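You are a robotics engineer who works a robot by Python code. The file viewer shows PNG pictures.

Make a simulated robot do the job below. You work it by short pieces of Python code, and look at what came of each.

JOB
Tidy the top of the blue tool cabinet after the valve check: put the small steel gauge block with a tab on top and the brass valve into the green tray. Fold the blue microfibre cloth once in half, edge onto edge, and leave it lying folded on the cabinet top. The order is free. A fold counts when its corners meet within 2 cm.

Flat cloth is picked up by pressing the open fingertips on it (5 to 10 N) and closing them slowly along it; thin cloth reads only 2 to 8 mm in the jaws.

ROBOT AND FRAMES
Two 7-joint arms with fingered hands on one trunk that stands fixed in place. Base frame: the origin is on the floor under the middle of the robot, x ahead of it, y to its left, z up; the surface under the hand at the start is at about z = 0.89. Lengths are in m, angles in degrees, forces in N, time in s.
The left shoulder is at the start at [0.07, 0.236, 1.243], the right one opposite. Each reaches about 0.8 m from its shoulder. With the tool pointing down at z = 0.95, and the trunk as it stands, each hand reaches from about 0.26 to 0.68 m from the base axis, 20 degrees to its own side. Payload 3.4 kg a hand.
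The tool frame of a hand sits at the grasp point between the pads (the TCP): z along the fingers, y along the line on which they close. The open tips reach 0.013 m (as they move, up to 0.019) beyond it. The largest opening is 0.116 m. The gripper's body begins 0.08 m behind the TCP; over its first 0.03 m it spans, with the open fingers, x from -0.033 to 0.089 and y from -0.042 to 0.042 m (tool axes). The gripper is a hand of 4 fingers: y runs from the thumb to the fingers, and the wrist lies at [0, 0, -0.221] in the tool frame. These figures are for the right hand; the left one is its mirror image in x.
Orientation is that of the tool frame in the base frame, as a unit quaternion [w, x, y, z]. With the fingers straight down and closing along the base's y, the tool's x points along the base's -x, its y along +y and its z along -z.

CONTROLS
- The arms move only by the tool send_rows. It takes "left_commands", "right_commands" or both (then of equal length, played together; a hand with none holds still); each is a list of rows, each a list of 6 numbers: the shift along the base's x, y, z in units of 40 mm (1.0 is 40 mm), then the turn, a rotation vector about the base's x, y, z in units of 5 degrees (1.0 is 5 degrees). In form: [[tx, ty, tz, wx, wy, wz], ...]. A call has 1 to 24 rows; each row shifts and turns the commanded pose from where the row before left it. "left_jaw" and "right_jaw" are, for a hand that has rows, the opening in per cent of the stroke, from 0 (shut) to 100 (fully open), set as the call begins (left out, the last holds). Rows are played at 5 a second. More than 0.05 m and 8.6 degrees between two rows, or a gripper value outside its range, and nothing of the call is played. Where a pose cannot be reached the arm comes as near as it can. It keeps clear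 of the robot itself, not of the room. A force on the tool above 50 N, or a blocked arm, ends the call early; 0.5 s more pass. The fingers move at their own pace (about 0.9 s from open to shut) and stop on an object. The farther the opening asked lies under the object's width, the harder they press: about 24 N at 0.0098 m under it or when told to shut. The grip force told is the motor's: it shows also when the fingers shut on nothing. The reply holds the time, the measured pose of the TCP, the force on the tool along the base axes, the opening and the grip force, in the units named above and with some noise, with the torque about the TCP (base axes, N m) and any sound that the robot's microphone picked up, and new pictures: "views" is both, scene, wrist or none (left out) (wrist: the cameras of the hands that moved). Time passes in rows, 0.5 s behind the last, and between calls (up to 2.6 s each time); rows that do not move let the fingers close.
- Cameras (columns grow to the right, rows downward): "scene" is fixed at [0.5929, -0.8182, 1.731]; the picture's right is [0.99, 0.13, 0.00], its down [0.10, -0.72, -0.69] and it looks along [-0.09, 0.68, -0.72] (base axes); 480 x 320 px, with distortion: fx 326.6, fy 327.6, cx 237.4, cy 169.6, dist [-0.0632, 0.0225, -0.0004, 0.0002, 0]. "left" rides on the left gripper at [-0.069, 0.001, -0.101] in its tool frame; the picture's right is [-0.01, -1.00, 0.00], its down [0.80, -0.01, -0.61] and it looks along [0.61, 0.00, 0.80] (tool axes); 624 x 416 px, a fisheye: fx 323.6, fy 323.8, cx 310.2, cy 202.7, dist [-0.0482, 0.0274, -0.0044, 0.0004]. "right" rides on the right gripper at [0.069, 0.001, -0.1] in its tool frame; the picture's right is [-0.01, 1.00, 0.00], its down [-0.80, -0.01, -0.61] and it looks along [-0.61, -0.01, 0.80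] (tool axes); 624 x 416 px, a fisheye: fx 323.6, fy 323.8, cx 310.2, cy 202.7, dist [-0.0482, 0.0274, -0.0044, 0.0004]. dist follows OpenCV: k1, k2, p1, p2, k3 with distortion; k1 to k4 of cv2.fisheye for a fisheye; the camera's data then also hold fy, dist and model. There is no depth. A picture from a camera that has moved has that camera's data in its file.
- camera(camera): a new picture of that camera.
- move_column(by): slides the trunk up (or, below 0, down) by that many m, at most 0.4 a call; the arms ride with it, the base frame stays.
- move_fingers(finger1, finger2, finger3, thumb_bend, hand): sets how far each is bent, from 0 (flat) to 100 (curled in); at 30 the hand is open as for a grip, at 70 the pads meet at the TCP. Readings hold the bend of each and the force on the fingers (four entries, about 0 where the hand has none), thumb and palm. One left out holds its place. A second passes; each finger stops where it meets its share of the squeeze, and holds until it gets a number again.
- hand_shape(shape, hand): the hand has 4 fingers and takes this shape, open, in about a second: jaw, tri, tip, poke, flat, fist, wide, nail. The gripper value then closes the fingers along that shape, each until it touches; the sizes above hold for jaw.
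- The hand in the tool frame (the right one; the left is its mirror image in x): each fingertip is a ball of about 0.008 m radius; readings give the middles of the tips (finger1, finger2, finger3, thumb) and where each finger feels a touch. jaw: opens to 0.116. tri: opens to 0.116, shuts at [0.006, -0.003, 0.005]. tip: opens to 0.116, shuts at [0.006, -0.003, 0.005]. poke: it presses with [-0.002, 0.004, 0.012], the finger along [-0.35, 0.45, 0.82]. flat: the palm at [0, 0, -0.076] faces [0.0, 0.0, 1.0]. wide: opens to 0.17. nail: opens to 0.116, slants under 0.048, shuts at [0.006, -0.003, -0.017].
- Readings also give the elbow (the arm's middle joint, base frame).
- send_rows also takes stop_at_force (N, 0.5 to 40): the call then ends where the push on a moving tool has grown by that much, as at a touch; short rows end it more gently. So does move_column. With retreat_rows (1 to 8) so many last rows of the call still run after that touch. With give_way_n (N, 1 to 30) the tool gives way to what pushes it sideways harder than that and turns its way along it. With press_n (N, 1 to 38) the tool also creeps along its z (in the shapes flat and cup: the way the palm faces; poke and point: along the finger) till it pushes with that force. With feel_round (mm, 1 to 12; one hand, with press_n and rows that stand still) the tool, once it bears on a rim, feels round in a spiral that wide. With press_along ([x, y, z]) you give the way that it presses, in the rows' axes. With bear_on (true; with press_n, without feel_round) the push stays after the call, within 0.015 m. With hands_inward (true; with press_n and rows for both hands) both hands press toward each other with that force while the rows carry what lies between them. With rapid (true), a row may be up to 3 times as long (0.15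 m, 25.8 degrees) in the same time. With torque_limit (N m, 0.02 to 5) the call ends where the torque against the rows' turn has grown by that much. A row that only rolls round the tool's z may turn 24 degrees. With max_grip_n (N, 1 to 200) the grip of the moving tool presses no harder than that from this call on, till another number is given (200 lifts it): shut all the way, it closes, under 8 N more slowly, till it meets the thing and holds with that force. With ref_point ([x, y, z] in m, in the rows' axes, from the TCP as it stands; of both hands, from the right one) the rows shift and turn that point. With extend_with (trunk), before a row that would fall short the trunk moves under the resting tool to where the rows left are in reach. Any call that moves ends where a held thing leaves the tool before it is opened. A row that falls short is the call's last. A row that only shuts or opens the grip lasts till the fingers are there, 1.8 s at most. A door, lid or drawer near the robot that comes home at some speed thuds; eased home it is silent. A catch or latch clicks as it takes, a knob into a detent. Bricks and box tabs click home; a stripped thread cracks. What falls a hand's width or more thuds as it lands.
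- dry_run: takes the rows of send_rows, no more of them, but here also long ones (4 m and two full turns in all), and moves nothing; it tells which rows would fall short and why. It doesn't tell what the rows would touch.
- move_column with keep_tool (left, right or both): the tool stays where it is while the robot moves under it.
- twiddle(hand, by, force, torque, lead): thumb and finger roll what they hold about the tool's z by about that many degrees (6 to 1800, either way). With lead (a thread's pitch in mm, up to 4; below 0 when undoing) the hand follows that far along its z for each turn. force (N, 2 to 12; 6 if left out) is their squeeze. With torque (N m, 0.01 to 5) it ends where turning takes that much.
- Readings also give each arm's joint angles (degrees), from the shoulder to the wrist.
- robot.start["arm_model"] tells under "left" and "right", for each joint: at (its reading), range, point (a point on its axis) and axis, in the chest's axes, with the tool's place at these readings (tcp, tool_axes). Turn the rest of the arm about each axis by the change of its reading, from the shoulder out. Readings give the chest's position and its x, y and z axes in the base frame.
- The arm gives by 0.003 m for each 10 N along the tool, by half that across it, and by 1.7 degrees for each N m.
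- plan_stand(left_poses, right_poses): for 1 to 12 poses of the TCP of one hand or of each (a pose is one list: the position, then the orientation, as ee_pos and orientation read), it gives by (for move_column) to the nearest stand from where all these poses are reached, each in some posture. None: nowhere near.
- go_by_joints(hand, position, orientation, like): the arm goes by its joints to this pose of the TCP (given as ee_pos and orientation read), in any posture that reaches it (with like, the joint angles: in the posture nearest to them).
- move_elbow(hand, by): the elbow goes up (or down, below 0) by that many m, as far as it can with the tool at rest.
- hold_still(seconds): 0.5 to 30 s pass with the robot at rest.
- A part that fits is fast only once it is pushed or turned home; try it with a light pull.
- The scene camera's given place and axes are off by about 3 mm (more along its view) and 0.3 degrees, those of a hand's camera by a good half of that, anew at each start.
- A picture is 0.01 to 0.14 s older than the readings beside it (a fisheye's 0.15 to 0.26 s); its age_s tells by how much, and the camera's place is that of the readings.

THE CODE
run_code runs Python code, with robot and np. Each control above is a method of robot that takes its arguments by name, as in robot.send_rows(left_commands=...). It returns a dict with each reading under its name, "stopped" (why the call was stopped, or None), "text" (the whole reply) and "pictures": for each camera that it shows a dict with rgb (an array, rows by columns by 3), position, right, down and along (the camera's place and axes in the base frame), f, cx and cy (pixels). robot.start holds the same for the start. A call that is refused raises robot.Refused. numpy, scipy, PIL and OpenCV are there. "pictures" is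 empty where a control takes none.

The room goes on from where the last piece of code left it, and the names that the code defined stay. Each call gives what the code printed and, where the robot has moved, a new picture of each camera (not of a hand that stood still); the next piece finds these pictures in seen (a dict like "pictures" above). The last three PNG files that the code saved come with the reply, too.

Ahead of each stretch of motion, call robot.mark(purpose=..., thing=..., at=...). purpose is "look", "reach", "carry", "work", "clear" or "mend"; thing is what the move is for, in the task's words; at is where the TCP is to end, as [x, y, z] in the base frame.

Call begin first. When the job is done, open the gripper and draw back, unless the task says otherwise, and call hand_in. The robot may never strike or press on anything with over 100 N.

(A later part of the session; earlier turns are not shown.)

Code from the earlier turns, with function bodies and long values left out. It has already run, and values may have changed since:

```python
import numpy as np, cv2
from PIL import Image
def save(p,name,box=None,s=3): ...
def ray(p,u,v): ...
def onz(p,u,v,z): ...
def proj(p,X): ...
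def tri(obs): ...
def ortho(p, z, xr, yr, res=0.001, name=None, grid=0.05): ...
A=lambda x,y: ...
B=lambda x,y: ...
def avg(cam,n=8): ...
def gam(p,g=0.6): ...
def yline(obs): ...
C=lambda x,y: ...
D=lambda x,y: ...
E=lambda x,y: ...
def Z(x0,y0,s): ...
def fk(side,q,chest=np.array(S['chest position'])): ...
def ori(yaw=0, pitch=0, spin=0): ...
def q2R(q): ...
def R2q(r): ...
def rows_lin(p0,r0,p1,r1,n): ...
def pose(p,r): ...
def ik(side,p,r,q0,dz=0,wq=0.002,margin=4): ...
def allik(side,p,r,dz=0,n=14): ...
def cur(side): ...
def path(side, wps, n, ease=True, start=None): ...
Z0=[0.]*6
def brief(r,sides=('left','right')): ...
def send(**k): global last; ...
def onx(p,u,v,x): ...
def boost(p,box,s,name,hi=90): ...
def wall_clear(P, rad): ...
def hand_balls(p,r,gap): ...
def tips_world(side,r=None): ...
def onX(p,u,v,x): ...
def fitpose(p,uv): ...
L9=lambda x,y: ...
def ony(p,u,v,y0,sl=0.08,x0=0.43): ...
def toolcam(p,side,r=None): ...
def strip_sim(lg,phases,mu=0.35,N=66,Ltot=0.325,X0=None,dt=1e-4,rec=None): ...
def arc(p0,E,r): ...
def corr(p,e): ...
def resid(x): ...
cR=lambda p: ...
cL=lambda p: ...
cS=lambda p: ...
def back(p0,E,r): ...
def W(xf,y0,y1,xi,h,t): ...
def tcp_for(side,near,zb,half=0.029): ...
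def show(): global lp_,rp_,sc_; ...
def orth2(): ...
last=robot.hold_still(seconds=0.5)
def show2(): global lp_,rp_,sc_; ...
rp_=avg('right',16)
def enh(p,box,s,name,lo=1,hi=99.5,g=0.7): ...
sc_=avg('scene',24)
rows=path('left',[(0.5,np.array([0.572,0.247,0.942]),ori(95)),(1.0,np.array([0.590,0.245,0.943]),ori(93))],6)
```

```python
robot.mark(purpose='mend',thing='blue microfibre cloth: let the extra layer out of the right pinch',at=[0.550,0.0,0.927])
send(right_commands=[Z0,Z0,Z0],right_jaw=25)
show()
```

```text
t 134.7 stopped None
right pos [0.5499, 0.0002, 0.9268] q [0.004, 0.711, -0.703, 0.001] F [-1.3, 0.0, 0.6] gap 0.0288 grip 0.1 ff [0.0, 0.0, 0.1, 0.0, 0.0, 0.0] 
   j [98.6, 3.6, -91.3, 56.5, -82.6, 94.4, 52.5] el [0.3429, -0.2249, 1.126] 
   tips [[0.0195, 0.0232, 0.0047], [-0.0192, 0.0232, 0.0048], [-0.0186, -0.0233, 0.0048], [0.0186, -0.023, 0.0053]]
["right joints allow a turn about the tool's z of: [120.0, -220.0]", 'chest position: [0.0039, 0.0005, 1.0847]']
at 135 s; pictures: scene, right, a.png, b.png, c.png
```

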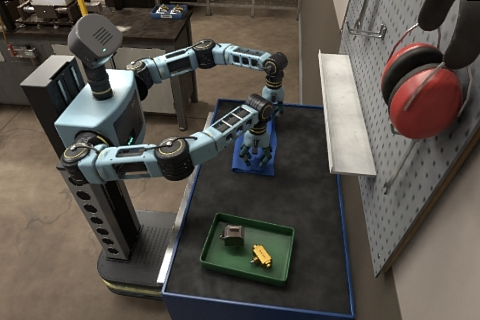

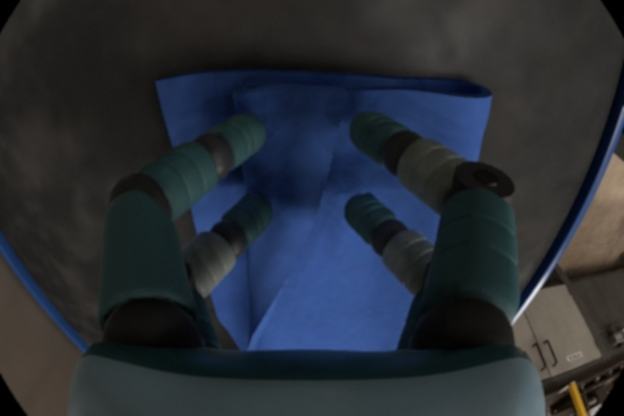

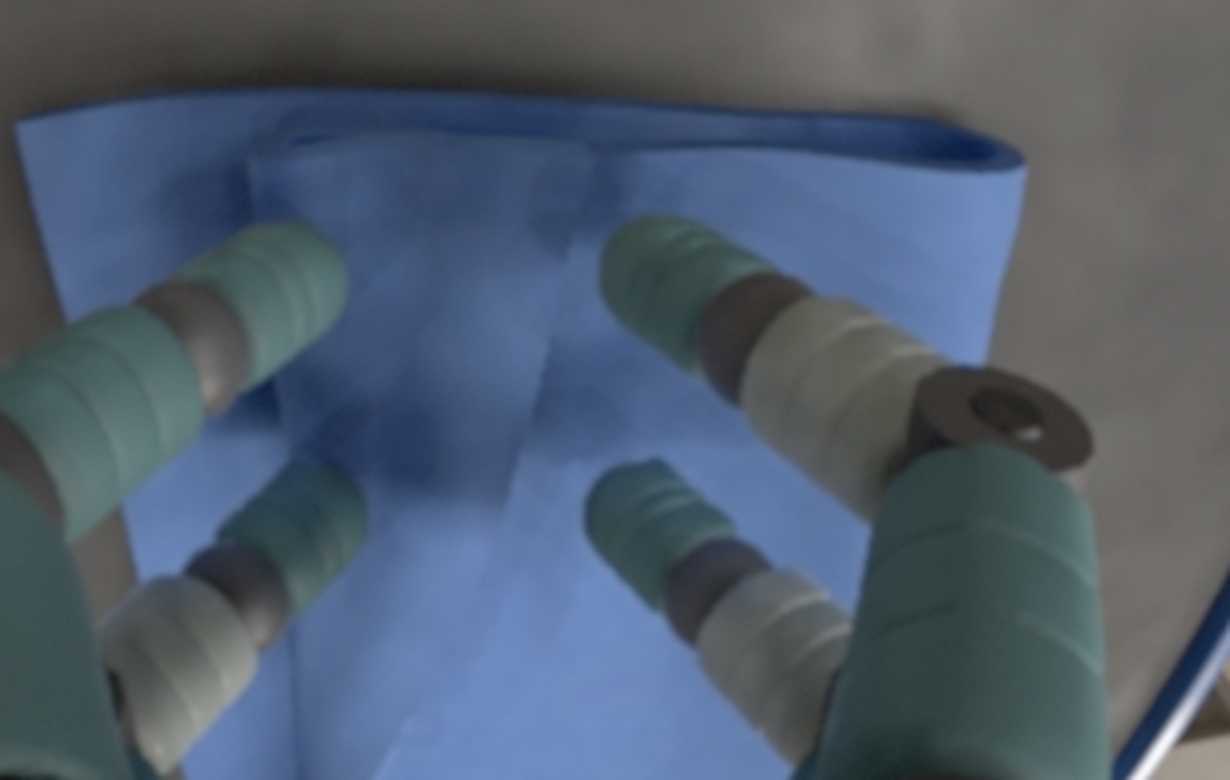

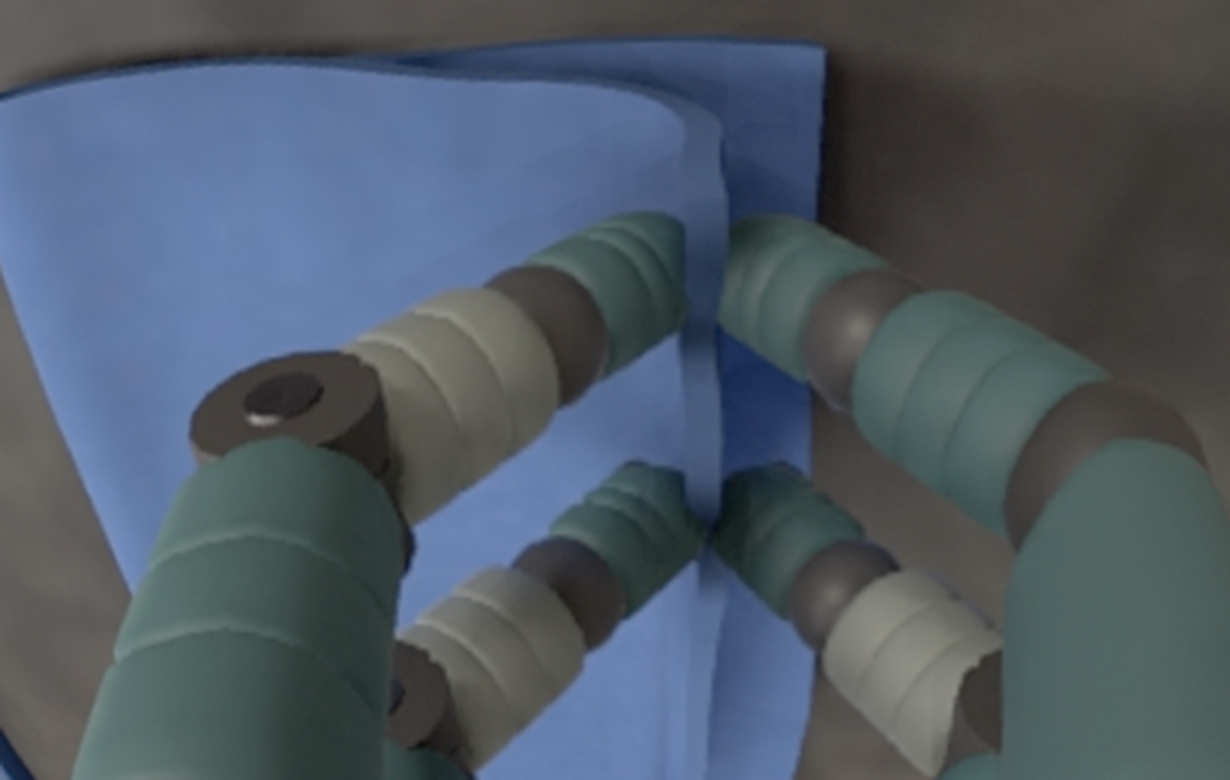

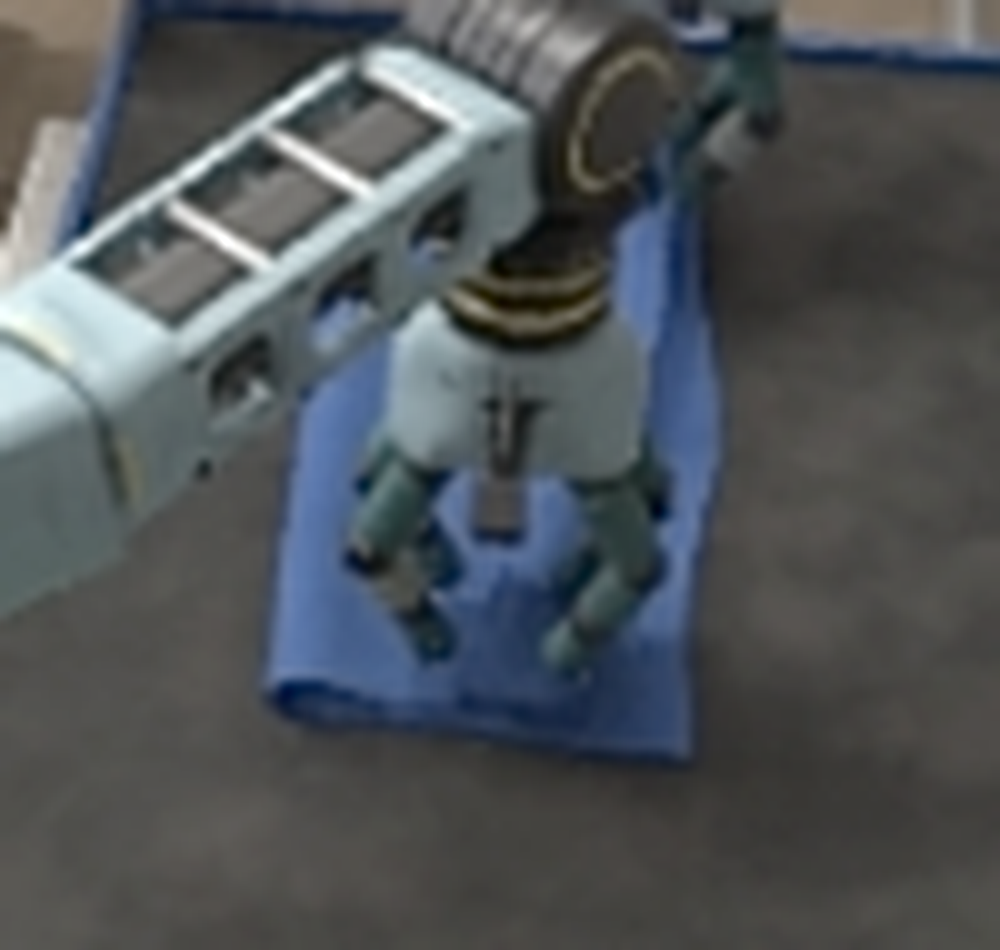

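```python
rp_=avg('right',12); lp_=avg('left',8)
enh(rp_,(140,50,520,360),3.4,'a.png',lo=30,g=0.8)
enh(lp_,(180,40,420,370),3.4,'b.png',lo=30,g=0.8)
ortho(gam(cR(rp_),0.65),0.906,(0.44,0.65),(-0.06,0.22),0.00025,'c.png',0.02)
print(tips_world('right'))
```

```text
[[ 0.52690287 -0.01959377  0.92233696]
 [ 0.52646399  0.01910207  0.92196421]
 [ 0.57296739  0.01902757  0.92176928]
 [ 0.57308678 -0.01817606  0.92153276]]
at 135 s; pictures: a.png, b.png, c.png
```

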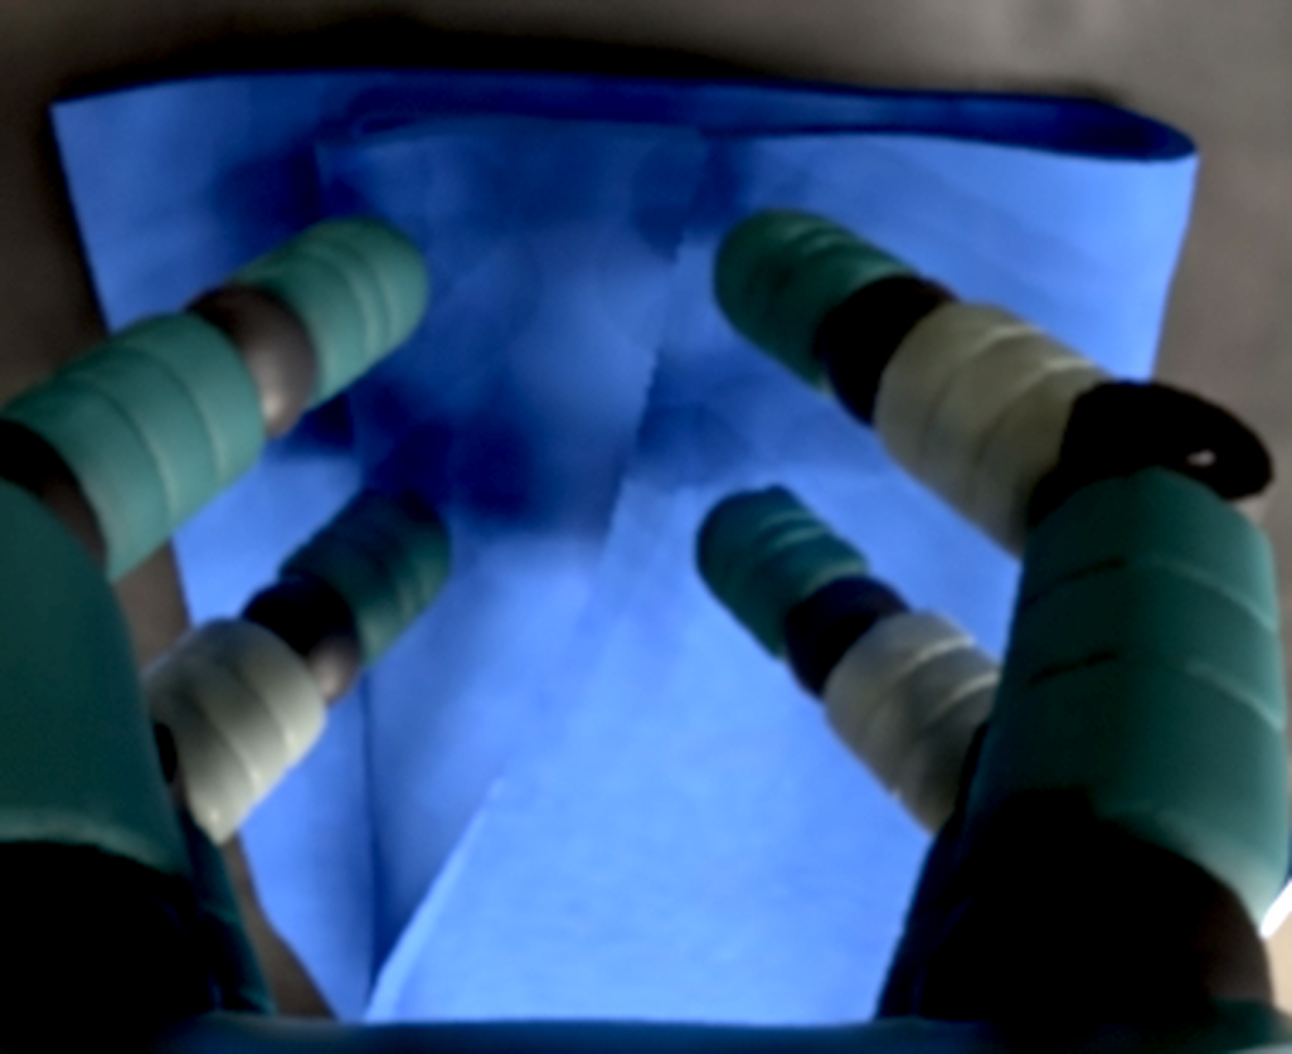

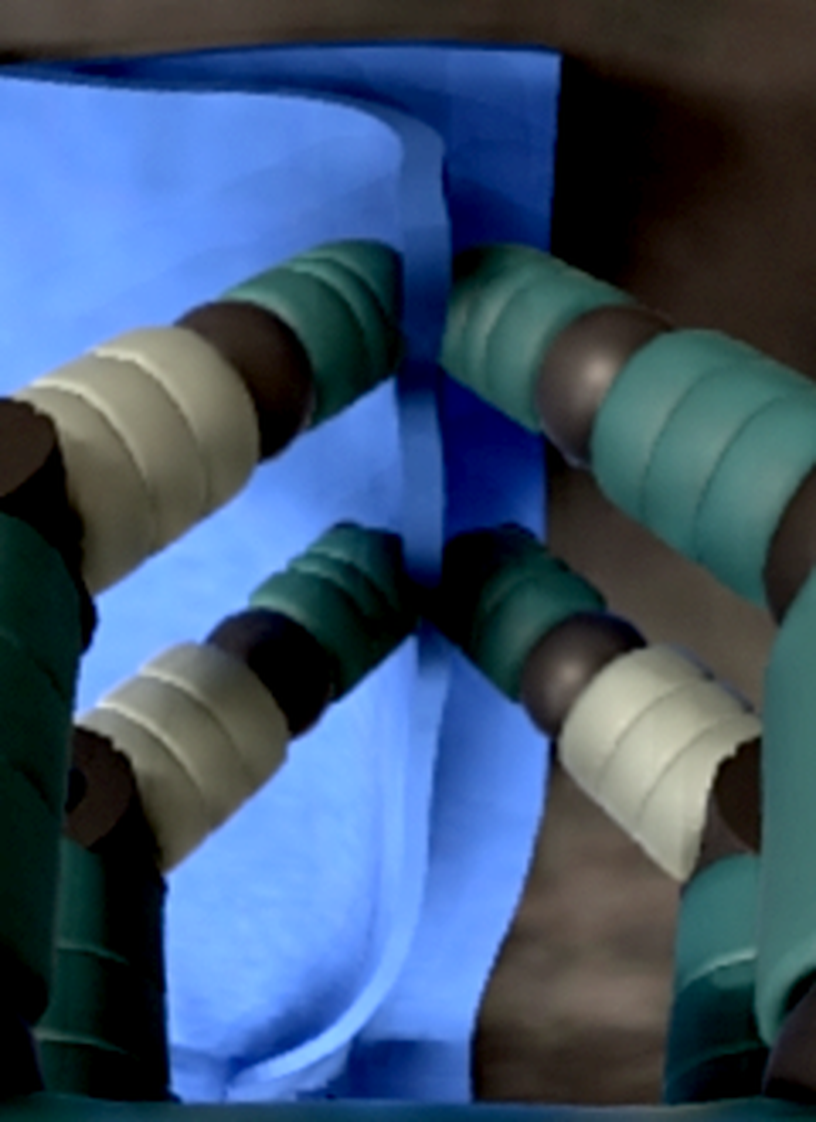

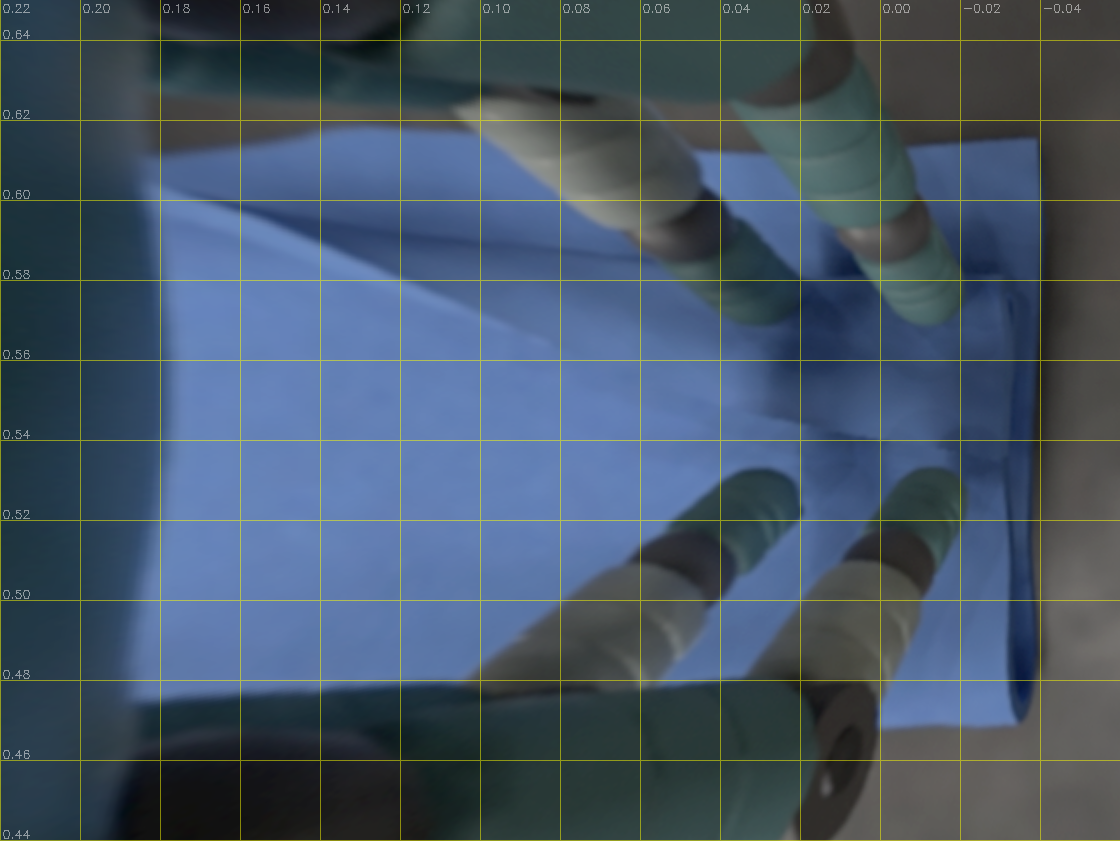

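```python
pr=cR(rp_); pl=cL(lp_)
Rp=[(703,135),(680,245),(655,375),(625,485),(597,575),(560,660),(497,785),(450,865),(400,955),(372,1012)]
Lp=np.array([(432,650),(425,800),(415,900),(398,970),(365,1010),(320,1045),(270,1068),(230,1090)])/3.4+np.array([180,40])
t=np.linspace(0,len(Lp)-1,400); Lc=np.stack([np.interp(t,np.arange(len(Lp)),Lp[:,i]) for i in (0,1)],1)
for (x,y) in Rp:
    u,v=x/3.4+140,y/3.4+50
    best=None
    for z in np.arange(0.9,0.96,0.001):
        P=onz(pr,u,v,z); q=proj(pl,P[None])[0]
        d=np.linalg.norm(Lc-q,axis=1).min()
        if best is None or d<best[0]: best=(d,P,q)
    print((x,y),np.round(best[0],1),np.round(best[1],4),np.round((best[2]-[180,40])*3.4))
enh(lp_,(220,300,340,370),10,'a.png',lo=10,g=0.8)
```

```text
(703, 135) 7.0 [ 0.5345 -0.029   0.9   ] [ 212. 1106.]
(680, 245) 4.7 [ 0.5369 -0.0143  0.901 ] [ 214. 1092.]
(655, 375) 4.1 [0.54   0.0015 0.907 ] [ 216. 1090.]
(625, 485) 2.4 [0.5438 0.0146 0.913 ] [ 222. 1091.]
(597, 575) 0.7 [0.5474 0.0266 0.917 ] [ 229. 1088.]
(560, 660) 0.4 [0.5525 0.0386 0.921 ] [ 242. 1085.]
(497, 785) 0.4 [0.5622 0.0614 0.925 ] [ 271. 1066.]
(450, 865) 0.3 [0.5705 0.0774 0.929 ] [ 301. 1055.]
(400, 955) 0.6 [0.5813 0.1008 0.933 ] [ 345. 1028.]
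(372, 1012) 0.1 [0.5948 0.1482 0.921 ] [419. 859.]
at 135 s; pictures: a.png
```

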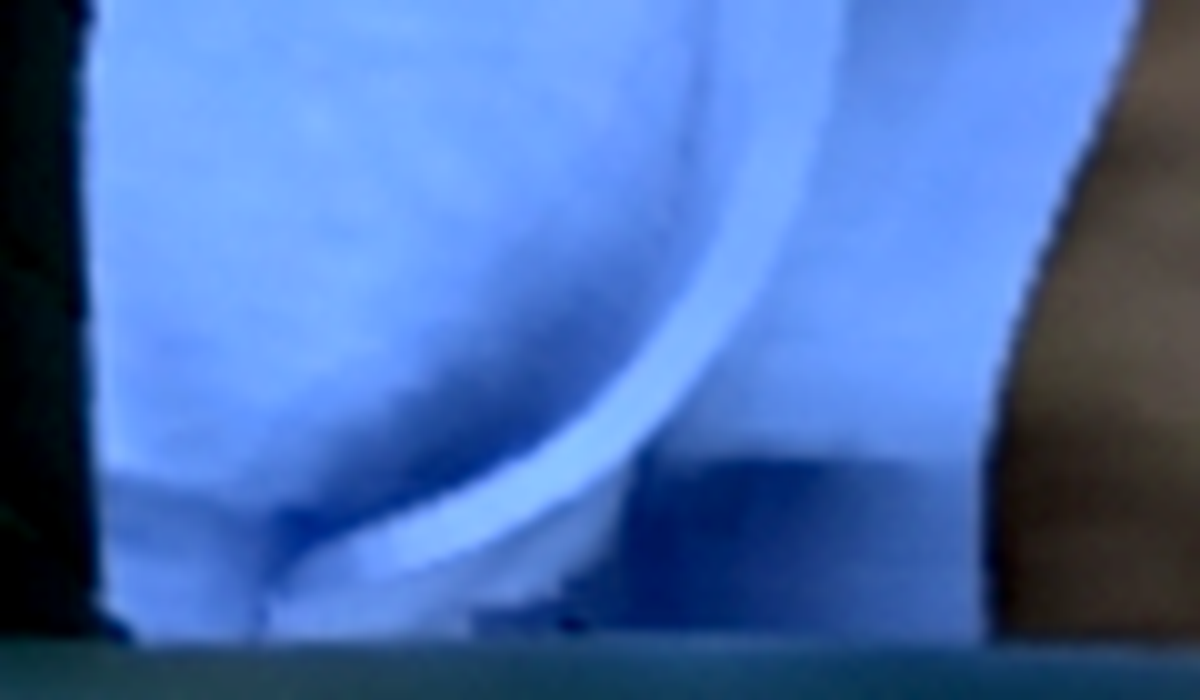

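```python
def tcp_for(tip,rot,half=0.043): return np.array(tip)-rot.apply([0,half,0.005])
rA=ori(0,18,92)
A=tcp_for((0.535,0.062,0.914),rA)
mid=tcp_for((0.520,0.030,0.920),ori(0,10,91))
rows=path('right',[(0.5,mid,ori(0,10,91)),(1.0,A,rA)],6)
print(A,mid)
d=robot.dry_run(right_commands=rows); print(d['text'][:400])
# test of the later sweep too
pB=tcp_for((0.562,0.058,0.913),rA); pC=tcp_for((0.580,0.020,0.913),rA); pD=tcp_for((0.602,-0.008,0.920),rA)
rows2=path('right',[(0.3,pB,rA),(0.65,pC,rA),(1.0,pD,rA)],12,start=(A,rA))
d=robot.dry_run(right_commands=rows+rows2); print(d['text'][:600])
```

```text
[0.57432543 0.06350068 0.93203492] [0.56147204 0.03075045 0.93238977]
every row is in reach
right fingertips at the last pose, as now bent (base frame): [[0.554, 0.043, 0.922], [0.553, 0.081, 0.922], [0.597, 0.082, 0.936], [0.598, 0.046, 0.936]]
every row is in reach
right fingertips at the last pose, as now bent (base frame): [[0.621, -0.027, 0.928], [0.62, 0.011, 0.928], [0.664, 0.013, 0.942], [0.665, -0.024, 0.942]]
at 135 s; pictures: scene
```

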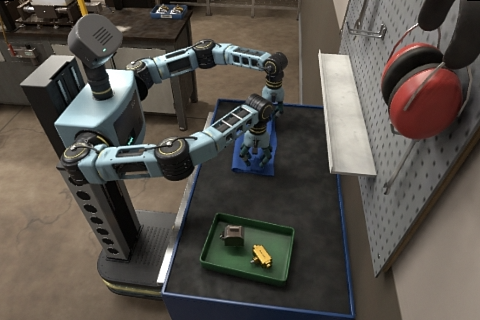

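```python
robot.mark(purpose='mend',thing='blue microfibre cloth: fingertips under the turned-back edge',at=[float(x) for x in A])
send(right_commands=rows+[Z0],right_jaw=60)
print(tips_world('right'))
rp_=avg('right',6); lp_=avg('left',6); sc_=avg('scene',8)
save(gam(rp_,0.6),'a.png',(150,0,560,360),3); enh(lp_,(200,260,360,370),8,'b.png',lo=10,g=0.8); save(gam(sc_,0.7),'c.png',(205,100,305,195),10)
```

```text
t 136.6 stopped None
right pos [0.5744, 0.063, 0.9321] q [-0.109, 0.71, -0.687, 0.112] F [0.0, 0.4, 0.6] gap 0.0695 grip 0.1 ff [0.1, 0.1, 0.0, 0.0, 0.0, 0.1] 
   j [101.0, -2.6, -94.8, 60.4, -94.0, 82.3, 61.6] el [0.3381, -0.199, 1.1348] 
   tips [[0.0194, 0.0426, 0.0046], [-0.0184, 0.0426, 0.0046], [-0.0189, -0.0432, 0.0054], [0.0185, -0.0423, 0.005]]
["right joints allow a turn about the tool's z of: [110.0, -230.0]", 'chest position: [0.0038, 0.0006, 1.0847]']
[[0.53593211 0.0422182  0.91476166]
 [0.5347432  0.07999787 0.91441128]
 [0.61654055 0.08331065 0.94011634]
 [0.61673782 0.04590091 0.94056582]]
at 137 s; pictures: scene, right, a.png, b.png, c.png
```

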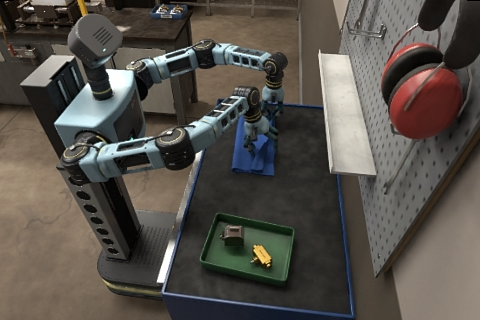

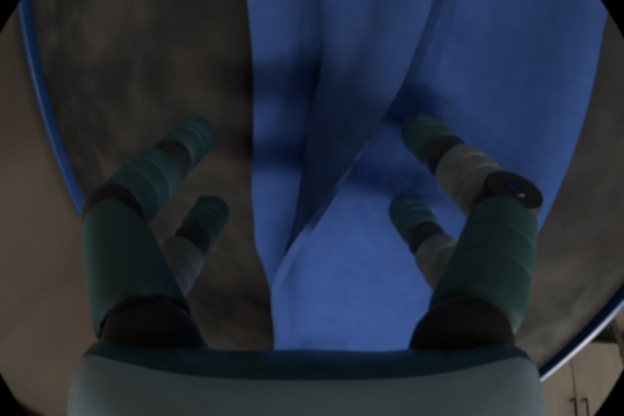

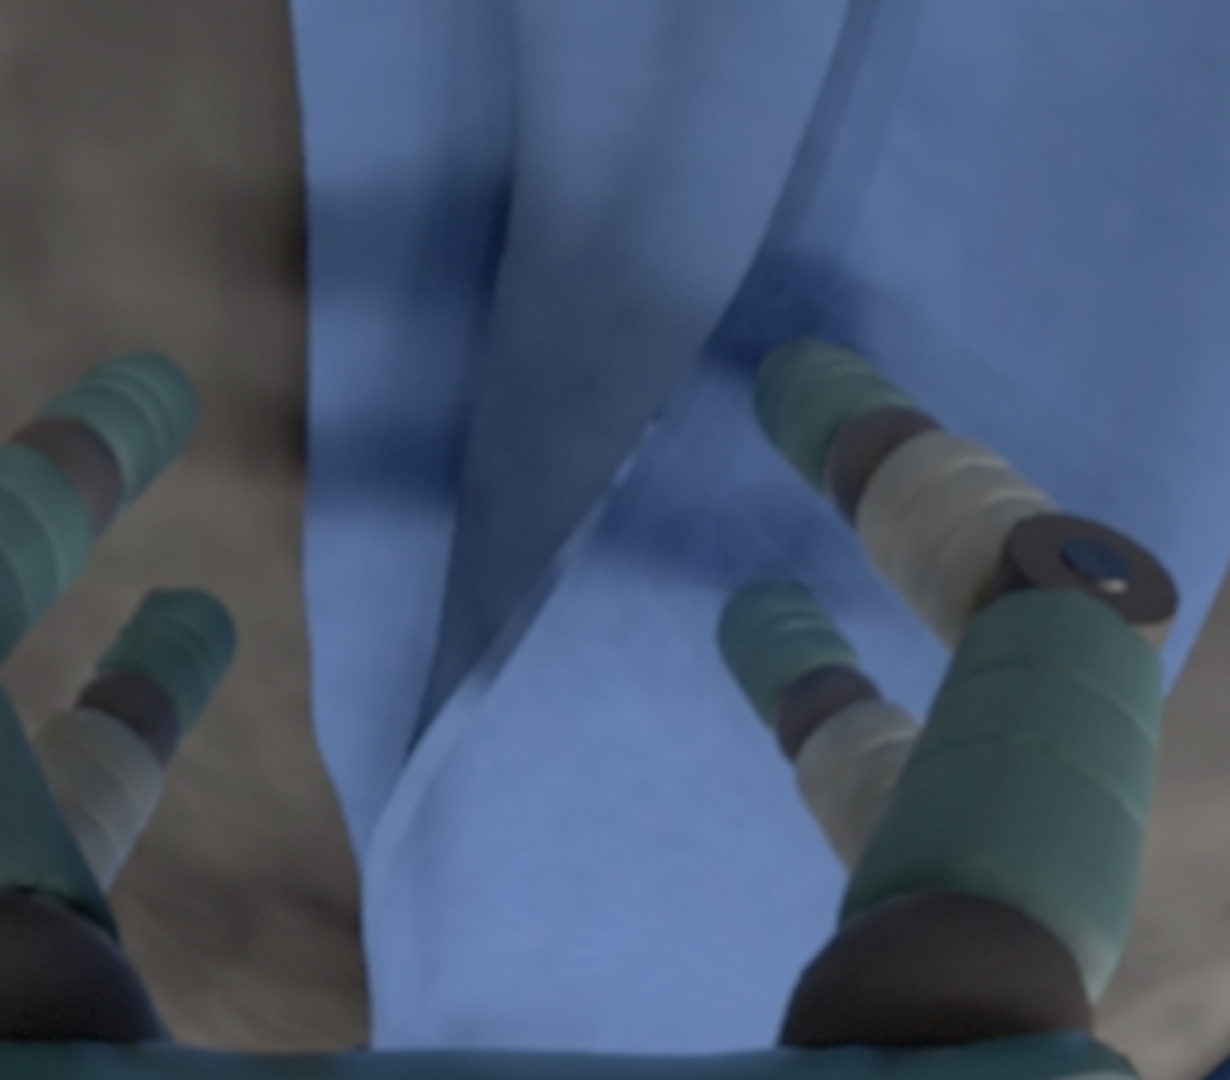

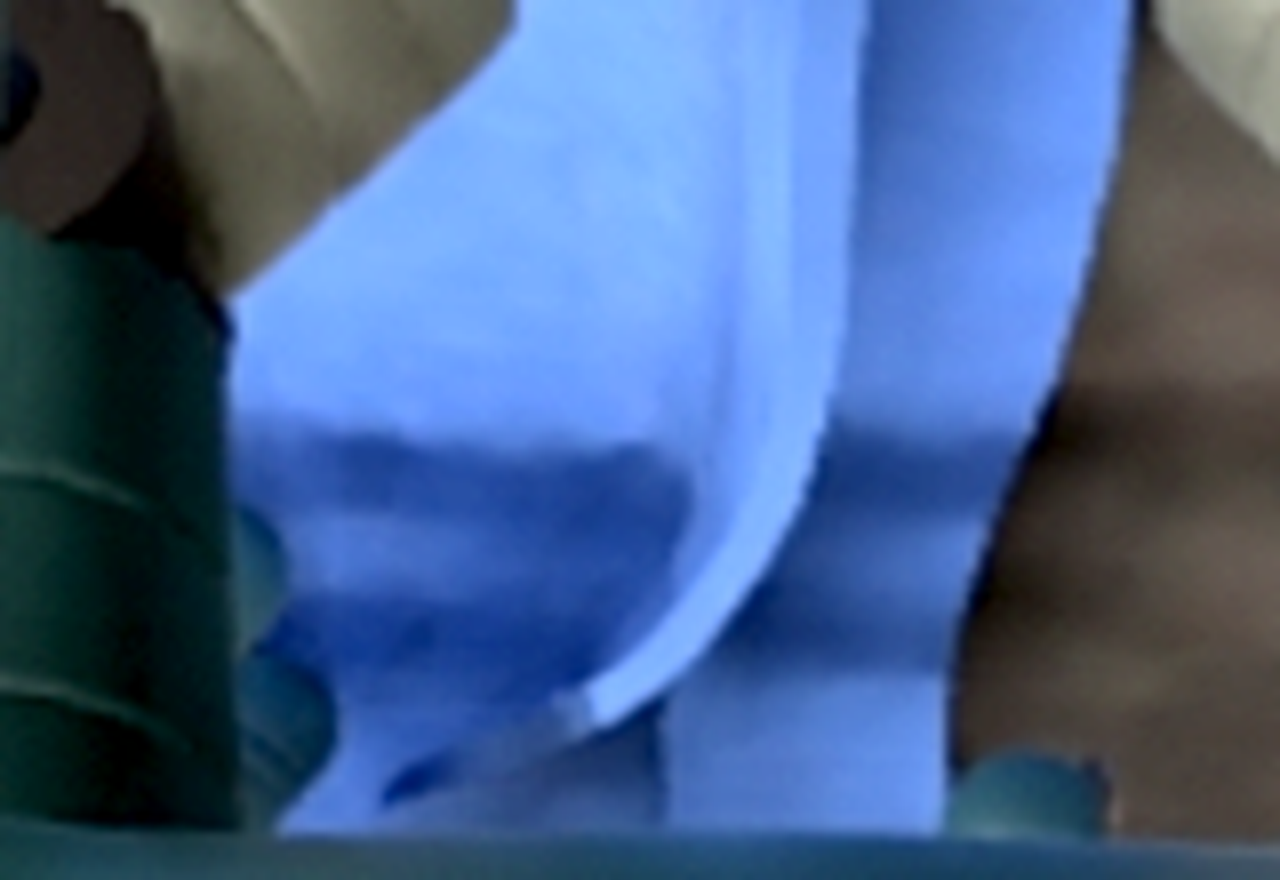

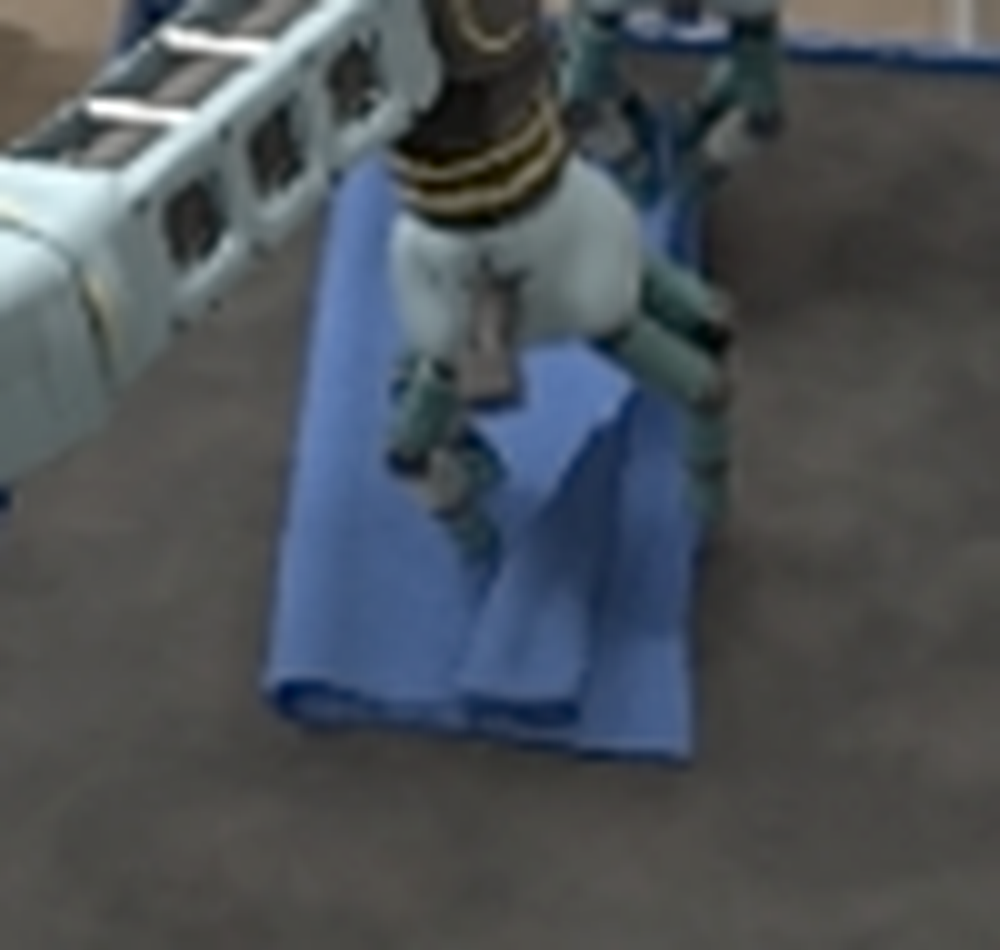

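```python
pB0=tcp_for((0.548,0.078,0.9125),rA); pB=tcp_for((0.568,0.074,0.9125),rA); pC=tcp_for((0.580,0.025,0.913),rA)
rows=path('right',[(0.22,pB0,rA),(0.45,pB,rA),(1.0,pC,rA)],11)
robot.mark(purpose='mend',thing='blue microfibre cloth: turn the flap forward',at=[float(x) for x in pC])
send(right_commands=rows+[Z0])
print(tips_world('right'))
def show3():
    global rp_,lp_,sc_
    rp_=avg('right',6); lp_=avg('left',6); sc_=avg('scene',8)
    save(gam(rp_,0.6),'a.png',(150,0,624,360),2.7); save(gam(lp_,0.6),'b.png',(40,20,420,370),3); save(gam(sc_,0.7),'c.png',(205,100,305,195),10)
show3()
```

```text
t 139.9 stopped None
right pos [0.6191, 0.0269, 0.9334] q [-0.11, 0.71, -0.687, 0.112] F [-0.7, -0.1, -0.2] gap 0.0695 grip 0.1 ff [0.0, 0.0, 0.0, 0.0, 0.0, 0.1] 
   j [99.7, -1.9, -94.8, 50.6, -93.7, 80.9, 51.2] el [0.3385, -0.1972, 1.1308] 
   tips [[0.0194, 0.0426, 0.0046], [-0.0184, 0.0426, 0.0046], [-0.0189, -0.0432, 0.0054], [0.0185, -0.0423, 0.005]]
["right joints allow a turn about the tool's z of: [120.0, -220.0]", 'chest position: [0.0039, 0.0006, 1.0847]']
[[0.58066062 0.00613425 0.91597938]
 [0.57946371 0.04391412 0.91568097]
 [0.66122493 0.04720865 0.94150302]
 [0.66143    0.00979835 0.94189969]]
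at 140 s; pictures: scene, right, a.png, b.png, c.png
```

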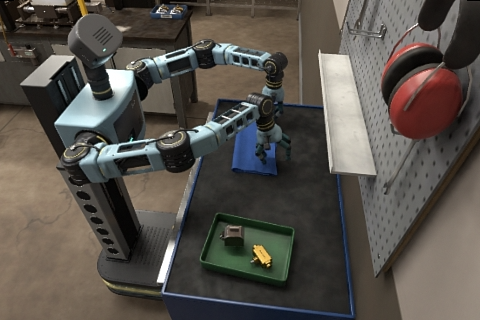

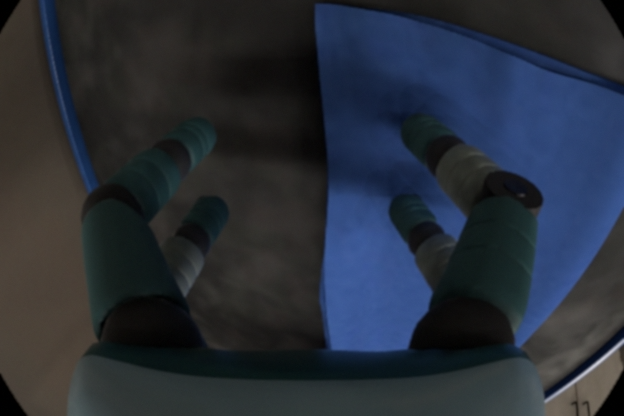

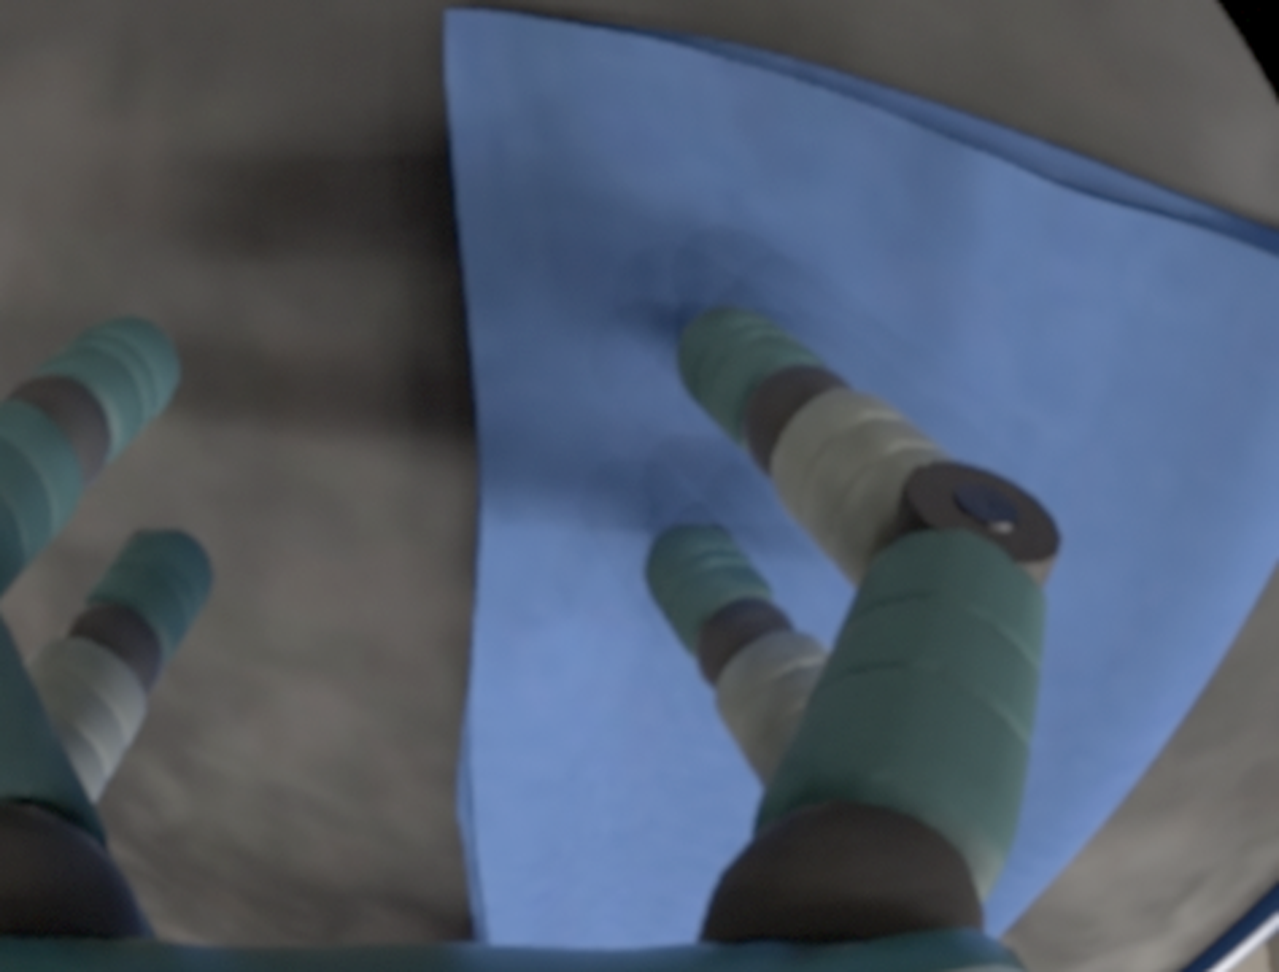

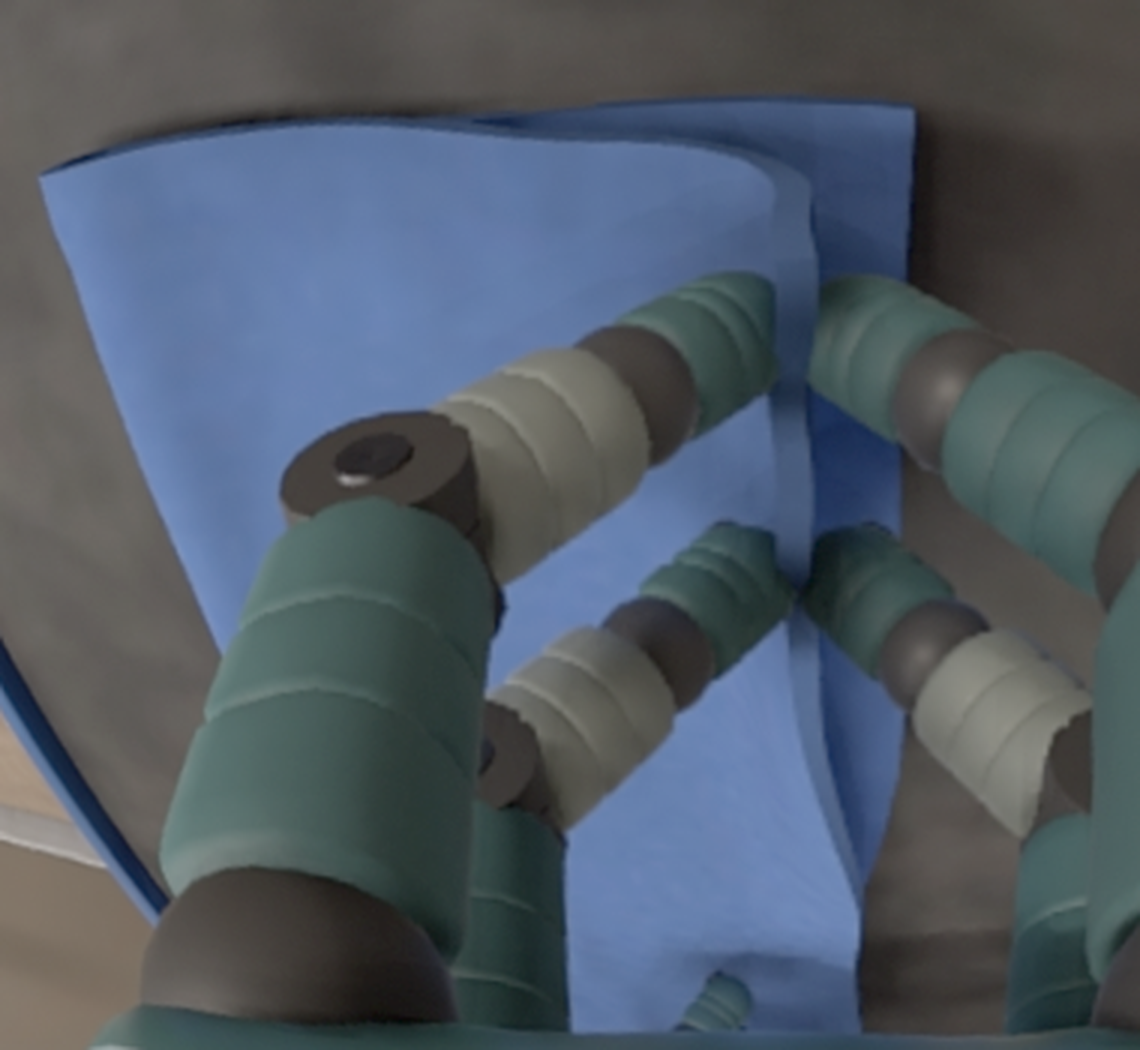

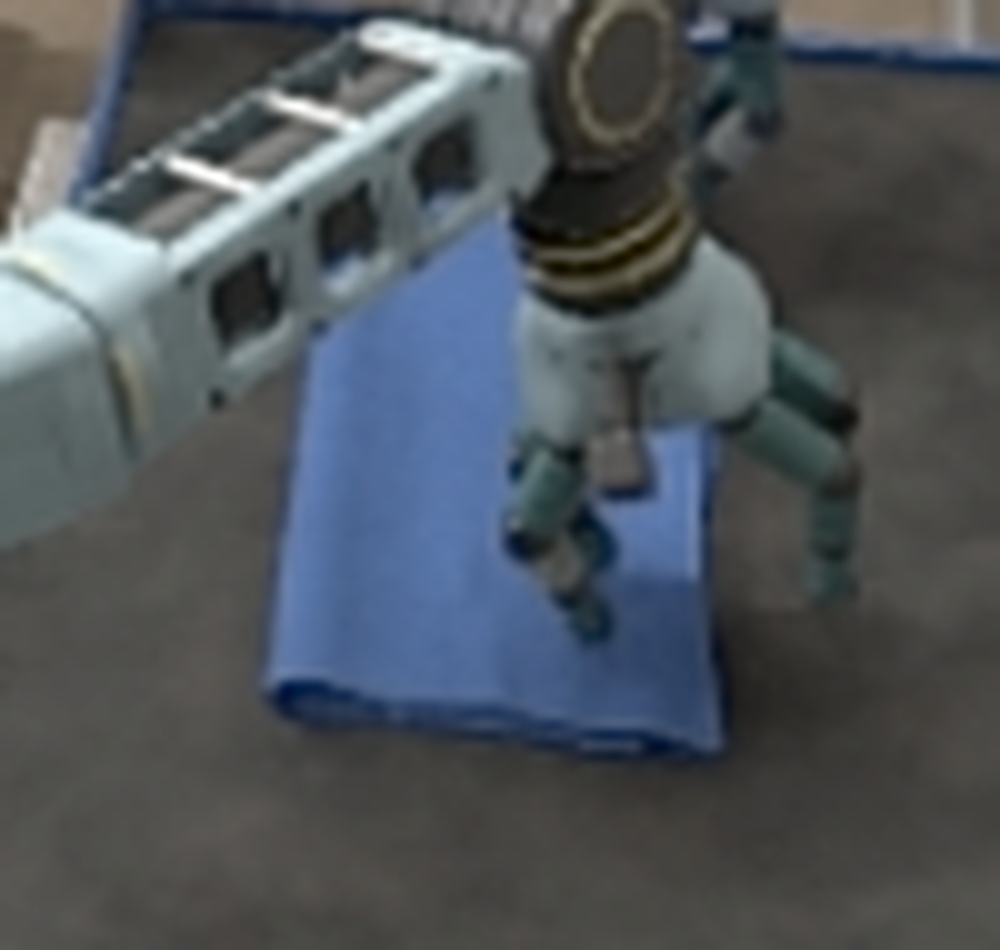

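```python
rp_=avg('right',12); sc_=avg('scene',24); lp_=avg('left',8)
print('top right corner',[np.round(onz(cR(rp_),447/2.7+150,10/2.7,z),4) for z in (0.896,0.899,0.902)])
print('bottom right corner (earlier picture)',np.round(onz(pr,52/3.4+140,105/3.4+50,0.8955),4), 'fold',np.round(onz(pr,1196/3.4+140,155/3.4+50,0.903),4))
print('bottom left corner',np.round(onz(cL(lp_),915/3+40,108/3+20,0.8955),4),'fold',np.round(onz(cL(lp_),40/3+40,177/3+20,0.902),4))
enh(rp_,(300,0,480,70),7,'a.png',lo=5,g=0.8)
enh(sc_,(228,160,284,182),22,'b.png')
orth2()
```

```text
top right corner [array([ 0.6303, -0.0393,  0.896 ]), array([ 0.6294, -0.0394,  0.899 ]), array([ 0.6285, -0.0395,  0.902 ])]
bottom right corner (earlier picture) [ 0.6206 -0.0365  0.8955] fold [ 0.467  -0.0332  0.903 ]
bottom left corner [0.6067 0.2848 0.8955] fold [0.4494 0.2828 0.902 ]
at 140 s; pictures: a.png, b.png, c.png
```

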